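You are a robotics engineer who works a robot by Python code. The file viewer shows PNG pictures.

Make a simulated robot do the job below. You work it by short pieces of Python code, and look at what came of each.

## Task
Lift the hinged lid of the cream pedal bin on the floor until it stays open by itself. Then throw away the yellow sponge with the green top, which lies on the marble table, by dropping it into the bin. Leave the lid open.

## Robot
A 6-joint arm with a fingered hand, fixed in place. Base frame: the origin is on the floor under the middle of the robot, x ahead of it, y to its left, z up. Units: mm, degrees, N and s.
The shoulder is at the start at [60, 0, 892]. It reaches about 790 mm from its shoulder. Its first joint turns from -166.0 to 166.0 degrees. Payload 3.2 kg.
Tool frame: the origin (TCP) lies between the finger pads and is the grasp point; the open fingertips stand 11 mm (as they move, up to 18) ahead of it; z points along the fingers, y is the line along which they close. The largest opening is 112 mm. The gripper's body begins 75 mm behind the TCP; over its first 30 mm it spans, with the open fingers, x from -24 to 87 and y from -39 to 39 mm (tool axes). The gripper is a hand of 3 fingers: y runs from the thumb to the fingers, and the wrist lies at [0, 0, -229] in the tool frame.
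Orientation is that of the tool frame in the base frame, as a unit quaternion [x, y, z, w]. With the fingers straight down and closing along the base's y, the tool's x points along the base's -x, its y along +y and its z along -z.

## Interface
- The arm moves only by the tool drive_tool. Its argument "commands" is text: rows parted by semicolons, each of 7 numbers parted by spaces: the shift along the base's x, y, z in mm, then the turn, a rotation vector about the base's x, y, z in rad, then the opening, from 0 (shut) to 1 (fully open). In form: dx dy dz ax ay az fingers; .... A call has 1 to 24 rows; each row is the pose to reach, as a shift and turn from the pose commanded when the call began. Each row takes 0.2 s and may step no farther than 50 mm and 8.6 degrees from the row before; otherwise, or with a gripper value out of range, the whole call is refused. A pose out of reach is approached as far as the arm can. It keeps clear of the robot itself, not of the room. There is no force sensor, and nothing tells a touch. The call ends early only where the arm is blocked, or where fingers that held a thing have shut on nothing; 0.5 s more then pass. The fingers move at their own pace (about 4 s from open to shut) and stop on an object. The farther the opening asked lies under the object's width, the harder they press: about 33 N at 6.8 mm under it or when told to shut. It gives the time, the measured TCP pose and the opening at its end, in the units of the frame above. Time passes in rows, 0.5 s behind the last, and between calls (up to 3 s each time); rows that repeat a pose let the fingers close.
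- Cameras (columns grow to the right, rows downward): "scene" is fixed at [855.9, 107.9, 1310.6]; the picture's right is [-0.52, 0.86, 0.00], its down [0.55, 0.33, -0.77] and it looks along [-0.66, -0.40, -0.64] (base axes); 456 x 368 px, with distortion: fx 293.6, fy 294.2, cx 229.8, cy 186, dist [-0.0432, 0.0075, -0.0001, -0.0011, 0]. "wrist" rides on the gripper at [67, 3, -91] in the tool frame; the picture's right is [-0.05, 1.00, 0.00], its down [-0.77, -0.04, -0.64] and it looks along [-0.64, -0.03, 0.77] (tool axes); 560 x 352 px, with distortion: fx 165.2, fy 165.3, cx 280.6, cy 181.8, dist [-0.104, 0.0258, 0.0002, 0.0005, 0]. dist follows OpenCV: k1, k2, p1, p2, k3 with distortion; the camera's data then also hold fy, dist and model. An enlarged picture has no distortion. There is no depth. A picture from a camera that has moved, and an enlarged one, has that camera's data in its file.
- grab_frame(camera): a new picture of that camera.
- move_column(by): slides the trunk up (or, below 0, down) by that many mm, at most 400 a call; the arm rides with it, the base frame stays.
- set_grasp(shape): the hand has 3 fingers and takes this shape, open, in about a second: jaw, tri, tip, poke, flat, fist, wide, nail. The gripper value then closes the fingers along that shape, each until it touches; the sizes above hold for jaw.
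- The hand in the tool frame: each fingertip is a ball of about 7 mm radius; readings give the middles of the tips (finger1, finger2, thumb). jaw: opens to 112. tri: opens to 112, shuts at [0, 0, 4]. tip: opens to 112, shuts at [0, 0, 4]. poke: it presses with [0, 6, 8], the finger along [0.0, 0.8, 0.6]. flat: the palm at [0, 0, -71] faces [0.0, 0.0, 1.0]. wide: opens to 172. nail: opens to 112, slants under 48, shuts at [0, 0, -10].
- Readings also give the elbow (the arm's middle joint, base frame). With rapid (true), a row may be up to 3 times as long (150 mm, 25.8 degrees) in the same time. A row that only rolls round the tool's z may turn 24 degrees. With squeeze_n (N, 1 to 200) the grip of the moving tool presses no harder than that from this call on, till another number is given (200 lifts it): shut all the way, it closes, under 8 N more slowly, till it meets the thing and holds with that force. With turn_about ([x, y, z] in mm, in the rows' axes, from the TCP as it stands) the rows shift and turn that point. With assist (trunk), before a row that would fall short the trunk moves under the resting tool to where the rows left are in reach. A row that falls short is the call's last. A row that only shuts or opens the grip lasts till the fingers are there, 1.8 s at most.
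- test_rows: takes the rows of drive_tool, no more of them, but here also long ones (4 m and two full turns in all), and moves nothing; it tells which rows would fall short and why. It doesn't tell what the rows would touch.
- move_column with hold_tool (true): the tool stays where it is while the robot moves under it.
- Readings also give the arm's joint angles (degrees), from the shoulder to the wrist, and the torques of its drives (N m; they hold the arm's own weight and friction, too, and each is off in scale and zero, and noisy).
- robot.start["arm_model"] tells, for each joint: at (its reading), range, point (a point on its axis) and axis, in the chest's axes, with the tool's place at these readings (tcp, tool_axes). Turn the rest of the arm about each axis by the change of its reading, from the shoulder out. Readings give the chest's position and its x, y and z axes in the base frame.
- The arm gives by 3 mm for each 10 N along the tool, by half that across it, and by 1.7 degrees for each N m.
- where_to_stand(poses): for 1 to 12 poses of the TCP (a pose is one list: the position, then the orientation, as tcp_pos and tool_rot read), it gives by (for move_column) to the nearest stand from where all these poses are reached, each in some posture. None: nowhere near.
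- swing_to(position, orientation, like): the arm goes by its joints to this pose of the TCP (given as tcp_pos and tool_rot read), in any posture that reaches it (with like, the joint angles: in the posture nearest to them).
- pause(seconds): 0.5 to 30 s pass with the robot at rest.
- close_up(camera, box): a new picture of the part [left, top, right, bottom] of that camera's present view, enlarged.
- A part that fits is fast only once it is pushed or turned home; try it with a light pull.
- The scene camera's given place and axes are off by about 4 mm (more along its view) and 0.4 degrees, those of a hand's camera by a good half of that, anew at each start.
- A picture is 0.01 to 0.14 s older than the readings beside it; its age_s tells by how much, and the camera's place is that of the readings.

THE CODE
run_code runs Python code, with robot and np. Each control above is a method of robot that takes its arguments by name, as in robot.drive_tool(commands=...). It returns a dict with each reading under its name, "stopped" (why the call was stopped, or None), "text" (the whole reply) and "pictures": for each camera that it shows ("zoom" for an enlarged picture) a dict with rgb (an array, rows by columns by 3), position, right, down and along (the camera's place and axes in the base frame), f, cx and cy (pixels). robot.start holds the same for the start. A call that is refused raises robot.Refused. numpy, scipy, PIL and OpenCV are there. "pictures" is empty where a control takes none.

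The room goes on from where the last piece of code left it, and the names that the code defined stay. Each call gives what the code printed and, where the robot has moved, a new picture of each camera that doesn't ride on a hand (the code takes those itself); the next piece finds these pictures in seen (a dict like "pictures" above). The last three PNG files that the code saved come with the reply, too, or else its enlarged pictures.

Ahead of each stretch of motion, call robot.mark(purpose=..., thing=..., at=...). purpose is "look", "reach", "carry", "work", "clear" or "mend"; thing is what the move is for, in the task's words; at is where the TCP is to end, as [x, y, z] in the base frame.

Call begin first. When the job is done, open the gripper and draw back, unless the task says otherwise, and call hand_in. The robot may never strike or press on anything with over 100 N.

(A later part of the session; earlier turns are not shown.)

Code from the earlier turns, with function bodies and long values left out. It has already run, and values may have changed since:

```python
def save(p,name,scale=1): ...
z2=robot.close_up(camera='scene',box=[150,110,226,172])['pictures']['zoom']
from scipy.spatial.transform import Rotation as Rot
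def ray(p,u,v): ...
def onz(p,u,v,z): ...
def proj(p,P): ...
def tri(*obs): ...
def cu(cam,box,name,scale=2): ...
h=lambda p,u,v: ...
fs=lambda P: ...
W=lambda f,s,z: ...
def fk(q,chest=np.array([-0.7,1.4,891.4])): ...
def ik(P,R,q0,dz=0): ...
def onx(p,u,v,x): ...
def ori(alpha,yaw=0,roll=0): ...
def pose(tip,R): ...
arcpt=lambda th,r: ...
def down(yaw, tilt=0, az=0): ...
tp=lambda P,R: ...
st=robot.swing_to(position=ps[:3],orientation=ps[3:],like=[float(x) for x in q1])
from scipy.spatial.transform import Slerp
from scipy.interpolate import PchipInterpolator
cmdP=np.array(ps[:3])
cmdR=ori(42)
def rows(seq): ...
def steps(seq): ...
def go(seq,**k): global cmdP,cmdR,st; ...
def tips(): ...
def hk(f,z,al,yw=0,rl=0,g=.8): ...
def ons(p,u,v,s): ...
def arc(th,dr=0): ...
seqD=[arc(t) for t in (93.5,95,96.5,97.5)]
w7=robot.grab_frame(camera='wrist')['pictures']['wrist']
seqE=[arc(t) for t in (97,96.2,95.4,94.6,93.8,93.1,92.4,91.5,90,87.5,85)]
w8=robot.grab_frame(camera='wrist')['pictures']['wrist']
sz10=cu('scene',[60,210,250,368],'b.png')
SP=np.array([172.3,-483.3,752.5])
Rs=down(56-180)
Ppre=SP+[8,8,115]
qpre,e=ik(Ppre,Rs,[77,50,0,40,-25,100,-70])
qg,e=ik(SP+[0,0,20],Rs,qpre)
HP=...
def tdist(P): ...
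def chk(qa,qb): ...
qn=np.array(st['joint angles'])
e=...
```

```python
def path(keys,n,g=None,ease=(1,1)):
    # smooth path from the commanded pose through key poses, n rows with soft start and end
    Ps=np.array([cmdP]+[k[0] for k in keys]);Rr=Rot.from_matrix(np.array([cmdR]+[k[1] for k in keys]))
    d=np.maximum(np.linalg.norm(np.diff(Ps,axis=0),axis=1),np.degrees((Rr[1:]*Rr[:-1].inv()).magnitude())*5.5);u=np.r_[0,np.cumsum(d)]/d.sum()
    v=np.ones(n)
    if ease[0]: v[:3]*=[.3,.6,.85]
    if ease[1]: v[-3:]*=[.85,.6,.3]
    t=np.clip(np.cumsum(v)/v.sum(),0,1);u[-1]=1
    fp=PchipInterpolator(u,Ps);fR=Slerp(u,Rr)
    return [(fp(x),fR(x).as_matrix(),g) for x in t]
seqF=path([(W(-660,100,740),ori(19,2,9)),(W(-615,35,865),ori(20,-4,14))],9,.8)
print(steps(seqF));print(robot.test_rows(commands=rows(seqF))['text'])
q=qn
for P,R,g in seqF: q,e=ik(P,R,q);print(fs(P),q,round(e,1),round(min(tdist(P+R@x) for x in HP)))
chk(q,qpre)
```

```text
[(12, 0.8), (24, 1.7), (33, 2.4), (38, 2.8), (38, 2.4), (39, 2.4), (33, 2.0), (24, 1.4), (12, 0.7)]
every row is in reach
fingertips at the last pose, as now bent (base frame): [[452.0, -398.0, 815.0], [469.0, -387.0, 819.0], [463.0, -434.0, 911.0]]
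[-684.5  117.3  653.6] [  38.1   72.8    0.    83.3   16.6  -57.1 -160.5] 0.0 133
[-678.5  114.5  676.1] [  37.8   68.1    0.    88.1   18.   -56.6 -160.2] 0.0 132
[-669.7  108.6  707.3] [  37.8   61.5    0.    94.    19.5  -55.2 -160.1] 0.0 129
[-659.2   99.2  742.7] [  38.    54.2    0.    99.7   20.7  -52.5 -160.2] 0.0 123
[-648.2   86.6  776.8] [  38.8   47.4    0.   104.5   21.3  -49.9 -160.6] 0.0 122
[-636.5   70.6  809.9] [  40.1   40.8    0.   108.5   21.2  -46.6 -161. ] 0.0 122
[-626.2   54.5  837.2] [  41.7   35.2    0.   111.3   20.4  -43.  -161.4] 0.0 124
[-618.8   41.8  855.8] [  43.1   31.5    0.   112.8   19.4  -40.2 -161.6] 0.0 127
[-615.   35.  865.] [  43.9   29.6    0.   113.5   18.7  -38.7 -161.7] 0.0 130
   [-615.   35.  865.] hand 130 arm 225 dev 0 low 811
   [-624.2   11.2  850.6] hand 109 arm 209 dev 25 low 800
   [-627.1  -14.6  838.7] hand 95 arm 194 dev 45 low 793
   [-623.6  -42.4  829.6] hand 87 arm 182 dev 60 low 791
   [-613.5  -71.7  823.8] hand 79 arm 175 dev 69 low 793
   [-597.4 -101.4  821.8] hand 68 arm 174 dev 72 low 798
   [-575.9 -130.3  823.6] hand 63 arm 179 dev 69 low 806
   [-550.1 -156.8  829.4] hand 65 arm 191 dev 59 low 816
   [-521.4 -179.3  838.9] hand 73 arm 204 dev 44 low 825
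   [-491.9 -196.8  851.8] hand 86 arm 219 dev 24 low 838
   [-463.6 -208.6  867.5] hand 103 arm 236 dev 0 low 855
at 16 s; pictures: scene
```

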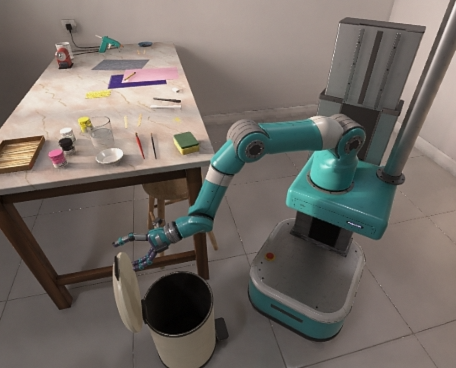

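```python
robot.mark(purpose='reach',thing='yellow sponge with the green top',at=[float(x) for x in Ppre])
go(seqF)
if not st['stopped'] and np.linalg.norm(np.array(st['tcp_pos'])-seqF[-1][0])<10:
    ps=tp(Ppre,Rs)
    st=robot.swing_to(position=ps[:3],orientation=ps[3:],like=[float(x) for x in qpre]);print(st['text'])
    cmdP,cmdR=Ppre.copy(),Rs.copy()
w9=robot.grab_frame(camera='wrist')['pictures']['wrist'];save(w9,'w.png',2)
wz10=cu('wrist',[200,50,360,170],'a.png')
```

```text
clock: 17.9
tcp_pos: [456.9, -407.9, 864.9]
tool_rot: [-0.193, 0.796, -0.508, 0.265]
grip_width: 88.7
shape: jaw
fingertips: [[9.8, 50.5, 3.8], [-9.0, 51.1, 5.8], [-0.4, -51.8, 3.3]]
joint angles: [43.9, 28.9, 0.0, 114.8, 18.6, -39.3, -161.3]
joint torques: [-0.39, -9.77, 0.04, -3.97, -0.01, -0.62, -0.07]
elbow: [183.2, -120.2, 1135.4]
joints allow a turn about the tool's z of: [330.0, -10.0]
trunk travel left (down, up): [-375.0, 215.0]
chest position: [-0.8, 1.4, 891.4]
chest axes: [[1.0, 0.0, 0.0001], [0.0, 1.0, 0.0], [-0.0001, 0.0, 1.0]]
aim [ 459.6 -410.1  865. ] tips [array([-597.7,   38.2,  815.3]), array([-602.1,   56.4,  818.4]), array([-631. ,   21.2,  911.1])]
clock: 20.8
tcp_pos: [180.2, -474.7, 867.4]
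tool_rot: [0.884, 0.467, -0.002, -0.002]
grip_width: 88.7
shape: jaw
fingertips: [[9.8, 50.5, 3.8], [-9.0, 51.1, 5.8], [-0.4, -51.8, 3.3]]
joint angles: [75.7, 43.3, 0.0, 51.4, -32.4, 103.1, -73.5]
joint torques: [-0.23, -12.48, -0.03, -4.25, -0.04, -0.06, -0.01]
elbow: [118.4, -218.0, 1082.1]
trunk travel left (down, up): [-375.0, 215.0]
chest position: [-0.7, 1.5, 891.4]
chest axes: [[1.0, 0.0, 0.0], [0.0, 1.0, -0.0001], [0.0, 0.0001, 1.0]]
a.png (350, 560, 3) 439.4
at 21 s; pictures: scene, w.png, a.png
```

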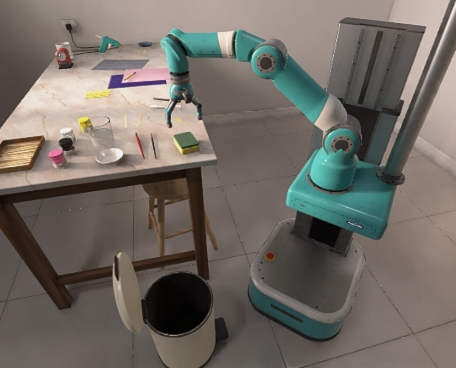

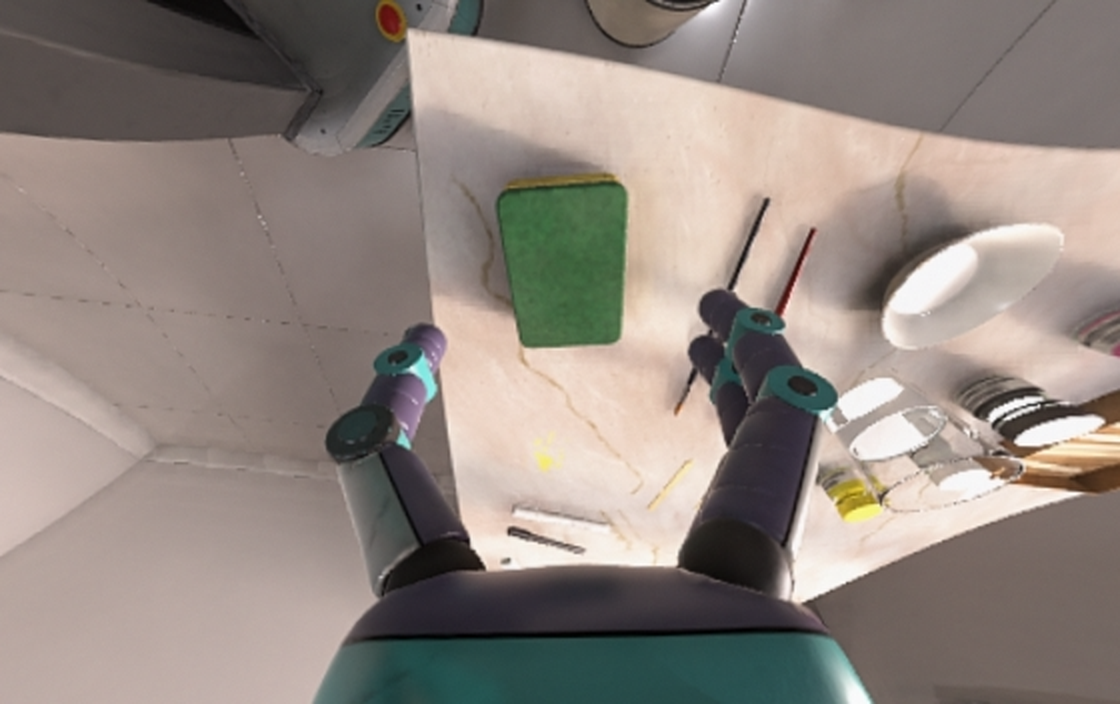

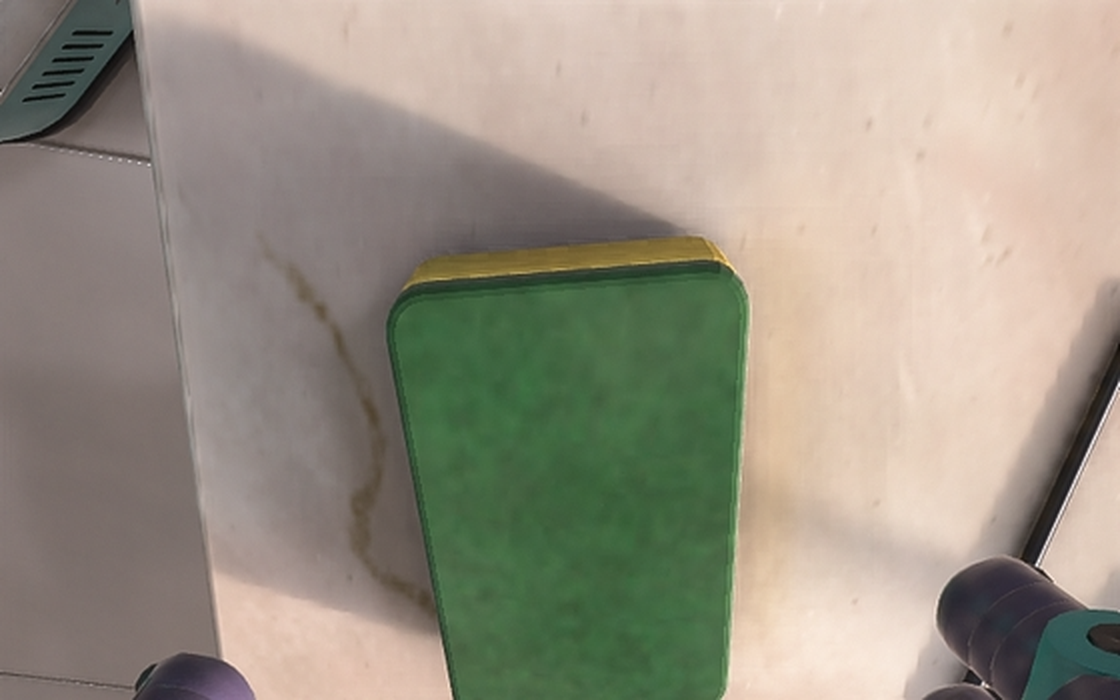

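```python
cs=np.array([onz(*h(w9,u,v),785) for u,v in[(495,191),(628,180),(620,344),(521,349)]]);print(cs,cs.mean(0))
print(np.linalg.norm(cs-np.roll(cs,1,0),axis=1),np.degrees(np.arctan2(*(cs[0]+cs[1]-cs[2]-cs[3])[1::-1])))
print('table',tri(h(w9,408,29),(z2,401,294)),'brush',tri(h(w9,767,198),(z2,36,295)))
Q=np.array([onz(*h(sz10,u,v),338) for u,v in[(590,281),(660,296),(712,345),(731,415),(712,490),(660,547),(600,576),(540,583),(470,562),(428,518),(425,385),(470,325),(530,290)]])[:,:2]
A=np.c_[2*Q,np.ones(len(Q))];t=np.linalg.lstsq(A,(Q**2).sum(1),rcond=None)[0];print('bin',t[:2],np.sqrt(t[2]+t[0]**2+t[1]**2));BC=np.r_[t[:2],338];print(fs(BC))
```

```text
[[ 172.7 -428.2  785. ]
 [ 227.2 -463.1  785. ]
 [ 173.2 -544.9  785. ]
 [ 118.7 -509.   785. ]] [ 172.9 -486.3  785. ]
[97.2 64.8 98.  65.3] 56.418321902084664
table (array([ 181. , -350.8,  752.7]), [0.5, 0.5]) brush (array([ 290.1, -524. ,  756.1]), [1.9, 1.9])
bin [ 489.4 -325. ] 122.96812273550107
[-575.9  116.3  338. ]
at 21 s; pictures: none, as the robot has not moved
```

```python
Pg=np.array([172.8,-485.5,773]);Rg=down(56.4-180)
seqG=path([(Pg+[1,1,40],Rg),(Pg,Rg)],7,.8)
seqG+=[(Pg,Rg,0.0)]
print(steps(seqG));t=robot.test_rows(commands=rows(seqG))['text'];print(t)
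if 'every row is in reach' in t:
    robot.mark(purpose='reach',thing='yellow sponge with the green top',at=[float(x) for x in Pg])
    go(seqG,squeeze_n=10)
w10=robot.grab_frame(camera='wrist')['pictures']['wrist'];save(w10,'w.png',2)
sz11=cu('scene',[140,95,236,175],'b.png')
```

```text
[(6, 0.0), (13, 0.1), (18, 0.1), (21, 0.1), (18, 0.0), (13, 0.0), (6, 0.0), (0, 0.0)]
every row is in reach
fingertips at the last pose, as now bent (base frame): [[221.0, -505.0, 769.0], [210.0, -522.0, 768.0], [129.0, -457.0, 770.0]]
clock: 28.0
tcp_pos: [173.4, -484.4, 773.5]
tool_rot: [0.882, 0.472, -0.001, -0.002]
grip_width: 26.7
shape: jaw
fingertips: [[10.3, 4.2, 4.3], [-9.2, 5.7, 3.6], [0.0, -35.0, 3.3]]
joint angles: [76.8, 48.0, 0.0, 63.2, -23.5, 81.6, -66.4]
joint torques: [-0.21, -13.23, -0.03, -4.45, -0.04, 0.02, 0.0]
elbow: [113.7, -235.4, 1066.3]
joints allow a turn about the tool's z of: [230.0, -100.0]
trunk travel left (down, up): [-375.0, 215.0]
chest position: [-0.8, 1.3, 891.4]
chest axes: [[1.0, -0.0001, 0.0001], [0.0001, 1.0, 0.0001], [-0.0001, -0.0001, 1.0]]
aim [ 172.8 -485.5  773. ] tips [array([-467.2, -209. ,  769.2]), array([-472.5, -227.8,  769.9]), array([-430.8, -226.8,  770.4])]
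b.png (373, 456, 3) 1359.3
at 28 s; pictures: scene, w.png, b.png
```

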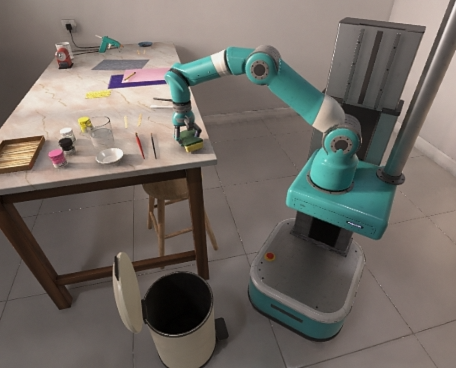

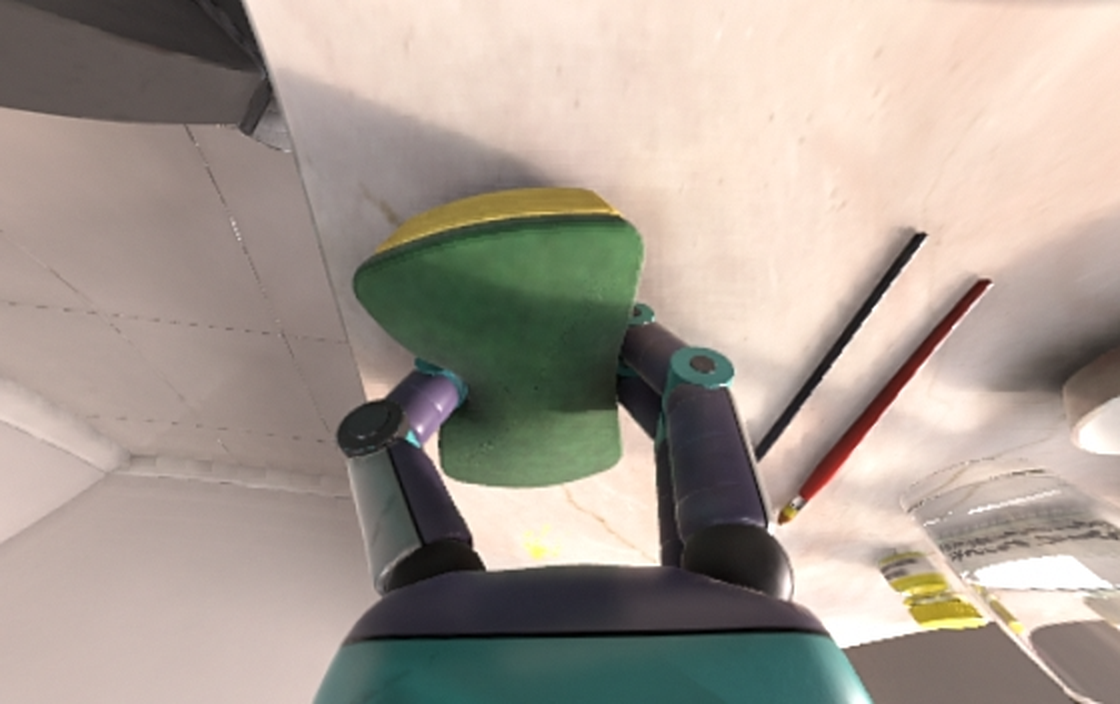

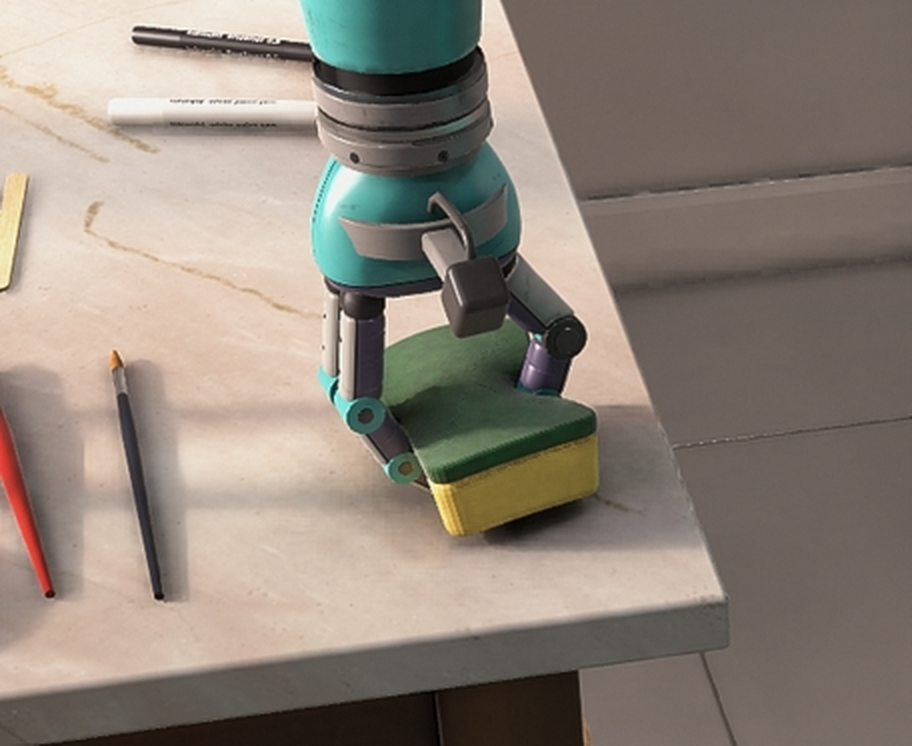

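```python
Rd=down(-108,17,-38)
Pd=W(-566,116,378)-Rd@[0,-15,0]
keys=[(Pg+[2,2,40],Rg),(W(-480,-130,835),down(-121,0,-38)),(W(-515,20,790),down(-116,2,-38)),(W(-550,100,640),down(-112,7,-38)),(Pd,Rd)]
seqH=path(keys,22,0.0)
print(steps(seqH));print(robot.test_rows(commands=rows(seqH))['text'])
q=np.array(st['joint angles'])
SPP=np.array([[x,y,22] for x in(-52,52) for y in(-55,25)])
for P,R,g in seqH:
    q,e=ik(P,R,q);p,r,pts=fk(q)
    arm=[pts[3]+(pts[5]-pts[3])*u for u in np.linspace(0,1,6)]+[p+r@[0,0,-u] for u in (120,170)]
    print(fs(P),q,round(e,1),round(min(tdist(P+R@x) for x in HP)),round(min(tdist(P+R@x) for x in SPP)),round(min(map(tdist,arm))))
```

```text
[(14, 0.0), (23, 0.0), (19, 0.7), (43, 1.1), (42, 1.1), (39, 1.3), (41, 1.3), (39, 1.3), (34, 1.3), (32, 1.3), (38, 1.4), (41, 1.4), (41, 1.4), (37, 1.4), (36, 1.5), (36, 1.5), (37, 1.5), (37, 1.5), (38, 1.5), (33, 1.3), (24, 0.9), (12, 0.5)]
every row is in reach
fingertips at the last pose, as now bent (base frame): [[504.0, -315.0, 378.0], [498.0, -334.0, 381.0], [465.0, -313.0, 370.0]]
[-465.5 -220.8  786.8] [ 76.8  47.6   0.   60.9 -24.6  84.9 -67.8] 0.0 23 13 155
[-465.5 -219.   809.3] [ 76.7  46.4   0.   58.2 -26.5  89.9 -69.6] 0.0 45 35 177
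[-467.2 -205.3  822.6] [ 75.2  44.4   0.   59.  -27.1  91.4 -69.4] 0.0 59 49 191
[-473.9 -163.8  832.3] [ 70.5  40.6   0.   63.9 -26.5  89.9 -65.2] 0.0 68 58 200
[-481.4 -122.8  834.9] [ 65.6  38.2   0.   67.7 -25.7  88.  -60.7] 0.0 71 61 203
[-488.9  -85.   830.2] [ 61.   36.9   0.   71.1 -24.3  84.8 -56. ] 0.0 69 56 201
[-497.   -46.5  820.4] [ 56.2  36.7   0.   73.6 -22.9  81.3 -51.1] 0.0 81 46 202
[-505.5  -11.1  806.9] [ 51.8  37.7   0.   74.9 -21.6  77.9 -46.6] 0.0 103 54 206
[-514.1   17.6  791.6] [ 48.2  39.5   0.   75.  -20.6  74.9 -43.2] 0.0 125 73 211
[-522.6   40.3  771.1] [ 45.5  41.8   0.   75.6 -18.9  70.2 -39.8] 0.0 144 94 212
[-530.7   61.5  740.9] [ 43.   45.1   0.   76.3 -17.   63.9 -36.1] 0.0 157 115 212
[-538.3   79.8  704.9] [ 40.9  49.4   0.   76.4 -15.   57.3 -32.8] 0.0 159 133 212
[-545.3   93.5  667.3] [ 39.3  54.3   0.   75.6 -13.3  51.1 -30.2] 0.0 167 146 216
[-551.4  101.4  631.8] [ 38.5  59.2   0.   74.2 -11.8  45.6 -28.5] 0.0 175 153 221
[-557.1  107.1  597. ] [ 37.9  64.2   0.   72.4 -10.5  40.2 -26.9] 0.0 181 159 225
[-562.4  112.2  561.5] [ 37.3  69.7   0.   69.5  -9.5  35.5 -25.4] 0.0 186 164 230
[-567.3  116.7  525.2] [ 36.9  75.8   0.   65.4  -8.7  31.6 -24.2] 0.0 190 168 230
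[-571.5  120.1  488.2] [ 36.5  82.4   0.   59.8  -8.3  28.6 -23.4] 0.0 194 171 227
[-574.9  122.4  450.3] [ 36.3  90.    0.   52.2  -8.1  27.  -23.1] 0.0 196 173 222
[-577.2  123.2  417.5] [ 36.3  97.7   0.   43.   -8.2  27.3 -23.6] 0.0 196 174 216
[-578.3  123.   394. ] [ 36.3 104.6   0.   33.3  -8.7  29.6 -24.7] 0.0 196 174 213
[-578.8  122.7  382.1] [ 36.4 109.6   0.   25.2  -9.4  32.8 -25.9] 0.0 196 173 212
at 28 s; pictures: scene
```

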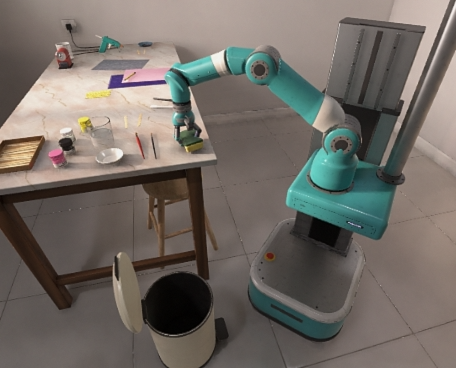

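```python
robot.mark(purpose='carry',thing='yellow sponge with the green top',at=[float(x) for x in Pd])
go(seqH)
w11=robot.grab_frame(camera='wrist')['pictures']['wrist'];save(w11,'w.png',2)
sz12=cu('scene',[60,210,250,368],'b.png')
```

```text
clock: 32.9
tcp_pos: [495.1, -320.4, 380.2]
tool_rot: [0.8, 0.582, 0.04, 0.141]
grip_width: 18.9
shape: jaw
fingertips: [[10.2, 1.4, 3.8], [-10.9, 1.4, 4.8], [-0.1, -32.5, 2.9]]
joint angles: [36.2, 109.4, 0.0, 26.3, -9.4, 31.8, -25.4]
joint torques: [-0.25, -13.77, 0.03, -3.78, 0.04, -0.17, 0.02]
elbow: [276.4, -155.3, 763.6]
joints allow a turn about the tool's z of: [190.0, -140.0]
trunk travel left (down, up): [-375.0, 215.0]
chest position: [-0.7, 1.4, 891.4]
chest axes: [[1.0, 0.0, 0.0001], [0.0, 1.0, 0.0], [-0.0001, 0.0, 1.0]]
aim [ 496.  -322.5  382.1] tips [array([-574.4,  133.4,  375.9]), array([-584. ,  114.6,  377.1]), array([-549.9,  108.9,  368.6])]
b.png (373, 456, 3) 671.9
at 33 s; pictures: scene, w.png, b.png
```

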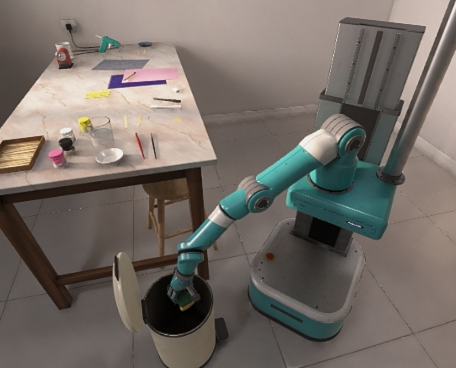

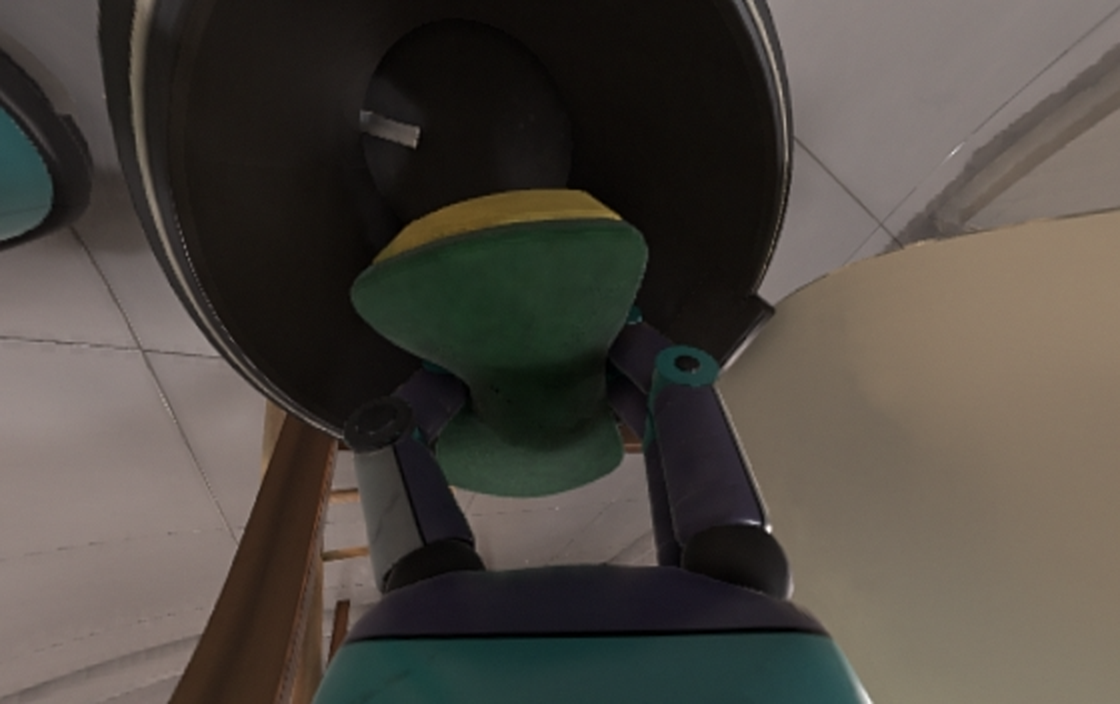

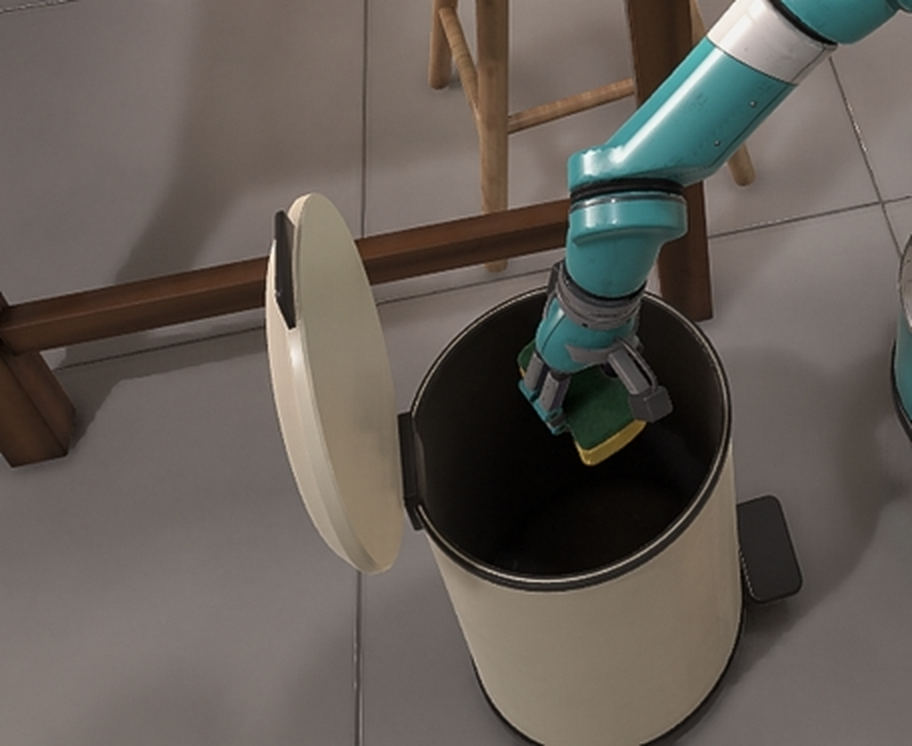

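```python
robot.mark(purpose='clear',thing='yellow sponge with the green top',at=[float(x) for x in Pd])
go([(Pd,Rd,1.0)])
w12=robot.grab_frame(camera='wrist')['pictures']['wrist'];save(w12,'w.png',2)
```

```text
clock: 34.0
tcp_pos: [495.5, -320.4, 380.3]
tool_rot: [0.799, 0.582, 0.041, 0.143]
grip_width: 111.8
shape: jaw
fingertips: [[9.6, 63.7, 4.2], [-9.9, 64.1, 3.6], [0.5, -63.5, 4.0]]
joint angles: [36.2, 109.4, 0.0, 26.3, -9.4, 31.7, -25.3]
joint torques: [-0.14, -13.65, 0.08, -3.68, -0.02, -0.15, 0.0]
elbow: [276.4, -155.3, 763.6]
joints allow a turn about the tool's z of: [190.0, -140.0]
trunk travel left (down, up): [-375.0, 215.0]
chest position: [-0.7, 1.4, 891.4]
chest axes: [[1.0, 0.0, 0.0], [0.0, 1.0, 0.0], [0.0, 0.0, 1.0]]
aim [ 496.  -322.5  382.1] tips [array([-628. ,  161.3,  392.9]), array([-636.7,  144. ,  395.6]), array([-524. ,   95.8,  358.9])]
at 34 s; pictures: scene, w.png
```

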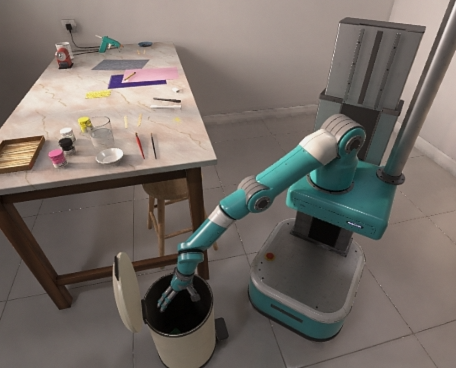

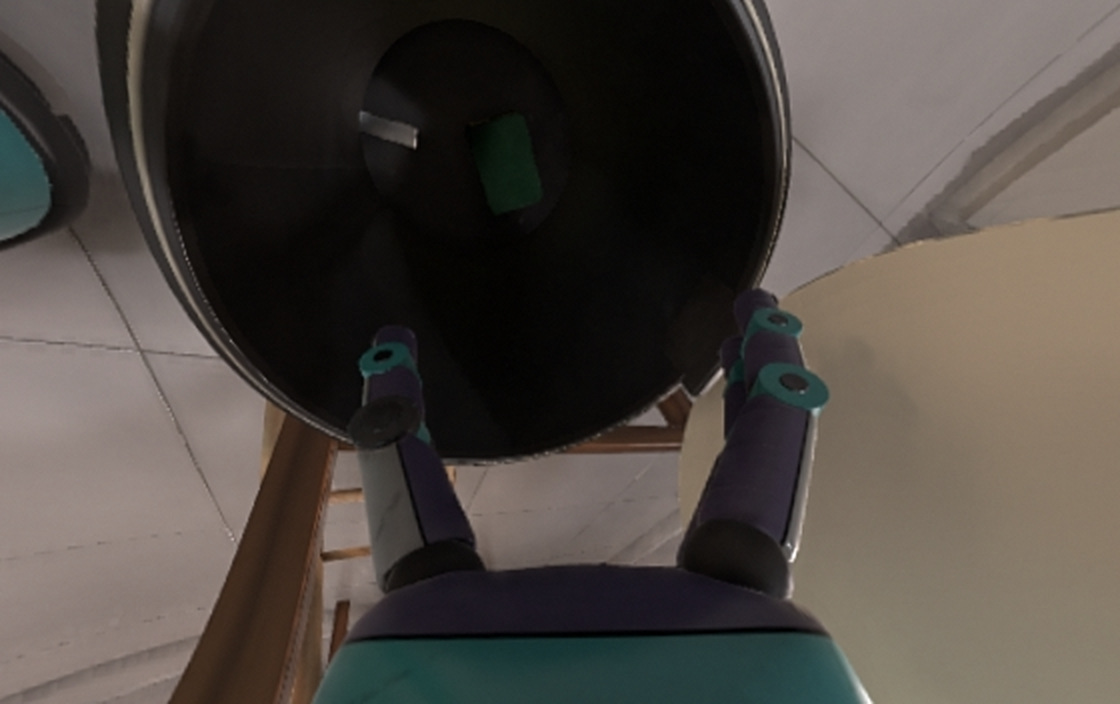

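```python
Pe=W(-505,135,630);Re=down(-108,3,-38)
seqI=path([(Pe,Re)],9,1.0)
t=robot.test_rows(commands=rows(seqI))['text'];print(steps(seqI),t)
q=np.array(st['joint angles']);j5=[]
for P,R,g in seqI: q,e=ik(P,R,q);j5.append(q[5])
print(np.array(j5))
if 'every row is in reach' in t and min(j5)>12:
    robot.mark(purpose='clear',thing='cream pedal bin',at=[float(x) for x in Pe])
    go(seqI)
w13=robot.grab_frame(camera='wrist')['pictures']['wrist'];save(w13,'w.png',2)
save(robot.grab_frame(camera='scene')['pictures']['scene'],'a.png',2.5)
sz13=cu('scene',[60,210,250,368],'b.png')
```

```text
[(12, 0.6), (24, 1.3), (34, 1.8), (40, 2.2), (40, 2.2), (40, 2.2), (34, 1.8), (24, 1.3), (12, 0.6)] every row is in reach
fingertips at the last pose, as now bent (base frame): [[517.0, -272.0, 629.0], [510.0, -291.0, 629.0], [392.0, -242.0, 623.0]]
[28.5 25.3 24.5 26.  29.4 34.  38.9 42.7 44.8]
clock: 36.4
tcp_pos: [452.9, -262.5, 629.8]
tool_rot: [0.809, 0.587, 0.008, 0.026]
grip_width: 111.2
shape: jaw
fingertips: [[10.0, 63.3, 4.6], [-9.6, 61.6, 3.3], [0.5, -63.5, 4.0]]
joint angles: [33.7, 55.3, 0.0, 83.7, -11.8, 44.2, -26.8]
joint torques: [0.27, -12.89, 0.05, -3.57, 0.07, 0.0, -0.01]
elbow: [276.8, -146.5, 1033.0]
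joints allow a turn about the tool's z of: [200.0, -140.0]
trunk travel left (down, up): [-375.0, 215.0]
chest position: [-0.7, 1.4, 891.4]
chest axes: [[1.0, 0.0, 0.0], [0.0, 1.0, 0.0], [0.0, 0.0, 1.0]]
aim [ 452.5 -261.6  630. ] tips [array([-557.9,  172.2,  628.3]), array([-565.2,  154. ,  629.8]), array([-449.3,  106.4,  622.5])]
b.png (373, 456, 3) 671.9
at 36 s; pictures: scene, w.png, a.png, b.png
```

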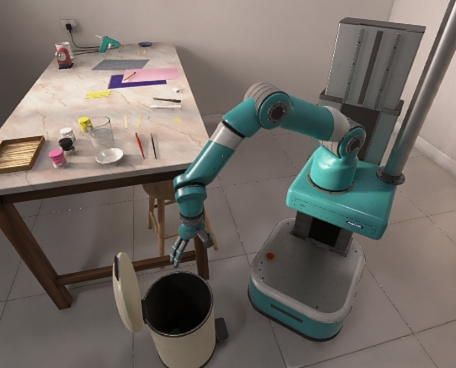

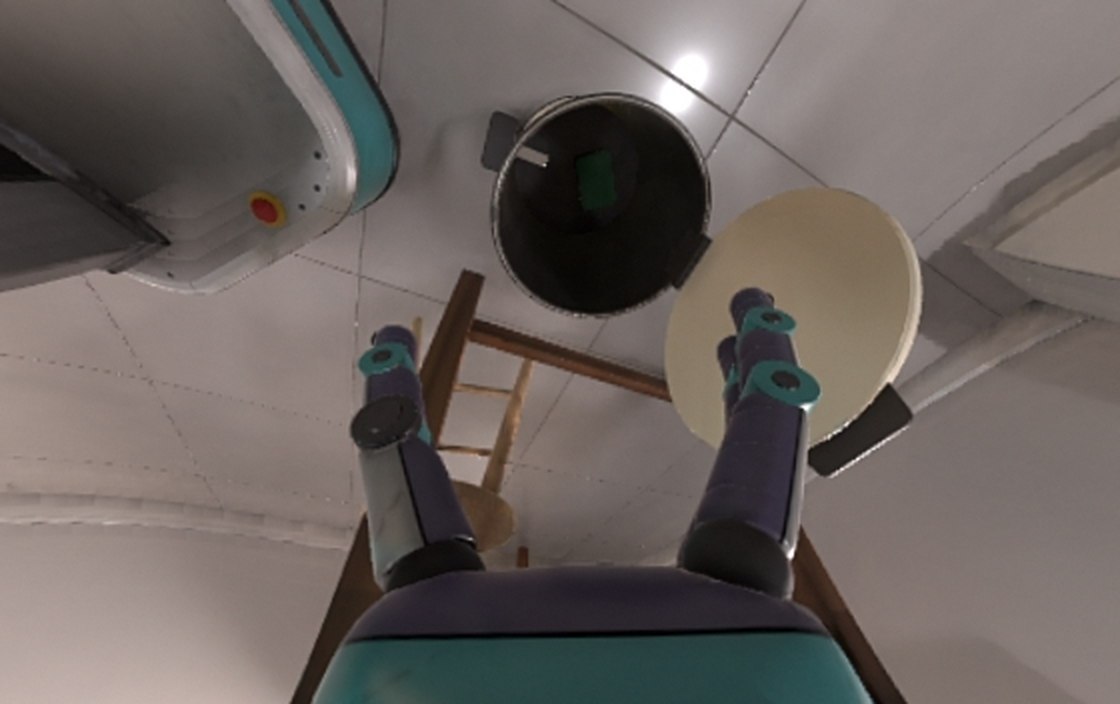

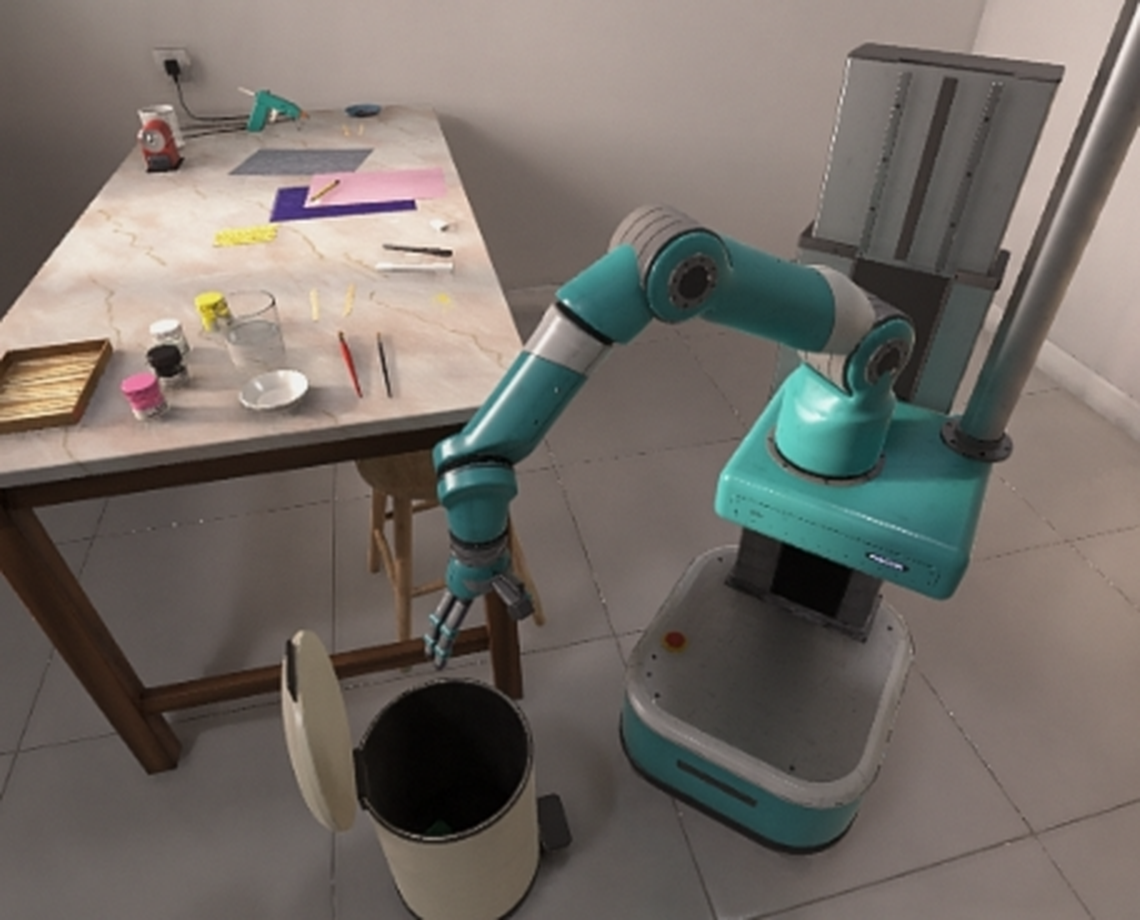

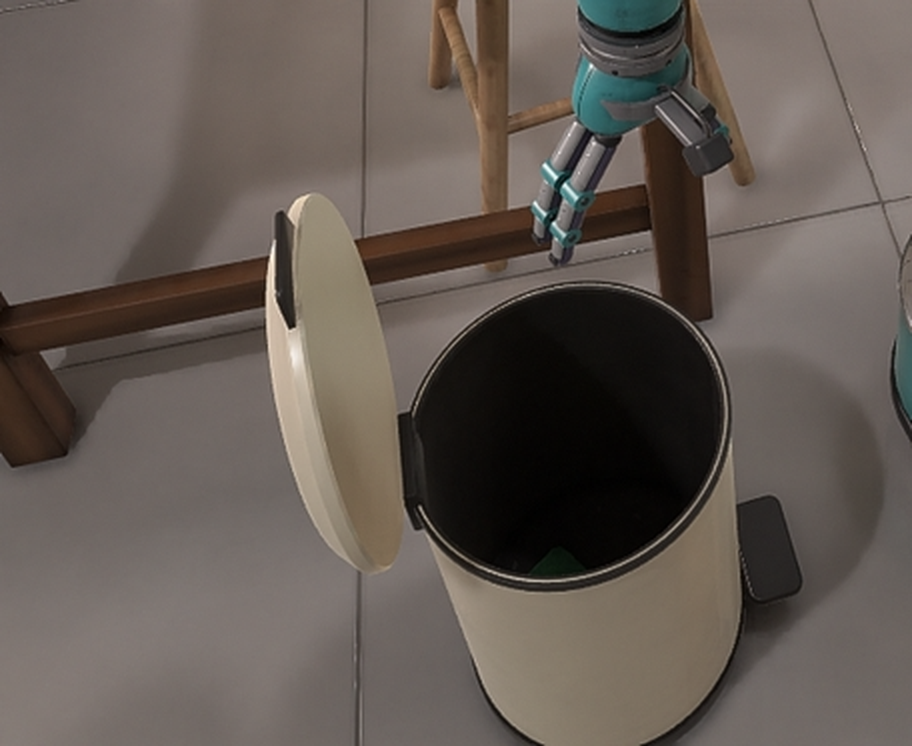

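Request:
hand_in()

```text
Handed in.
```

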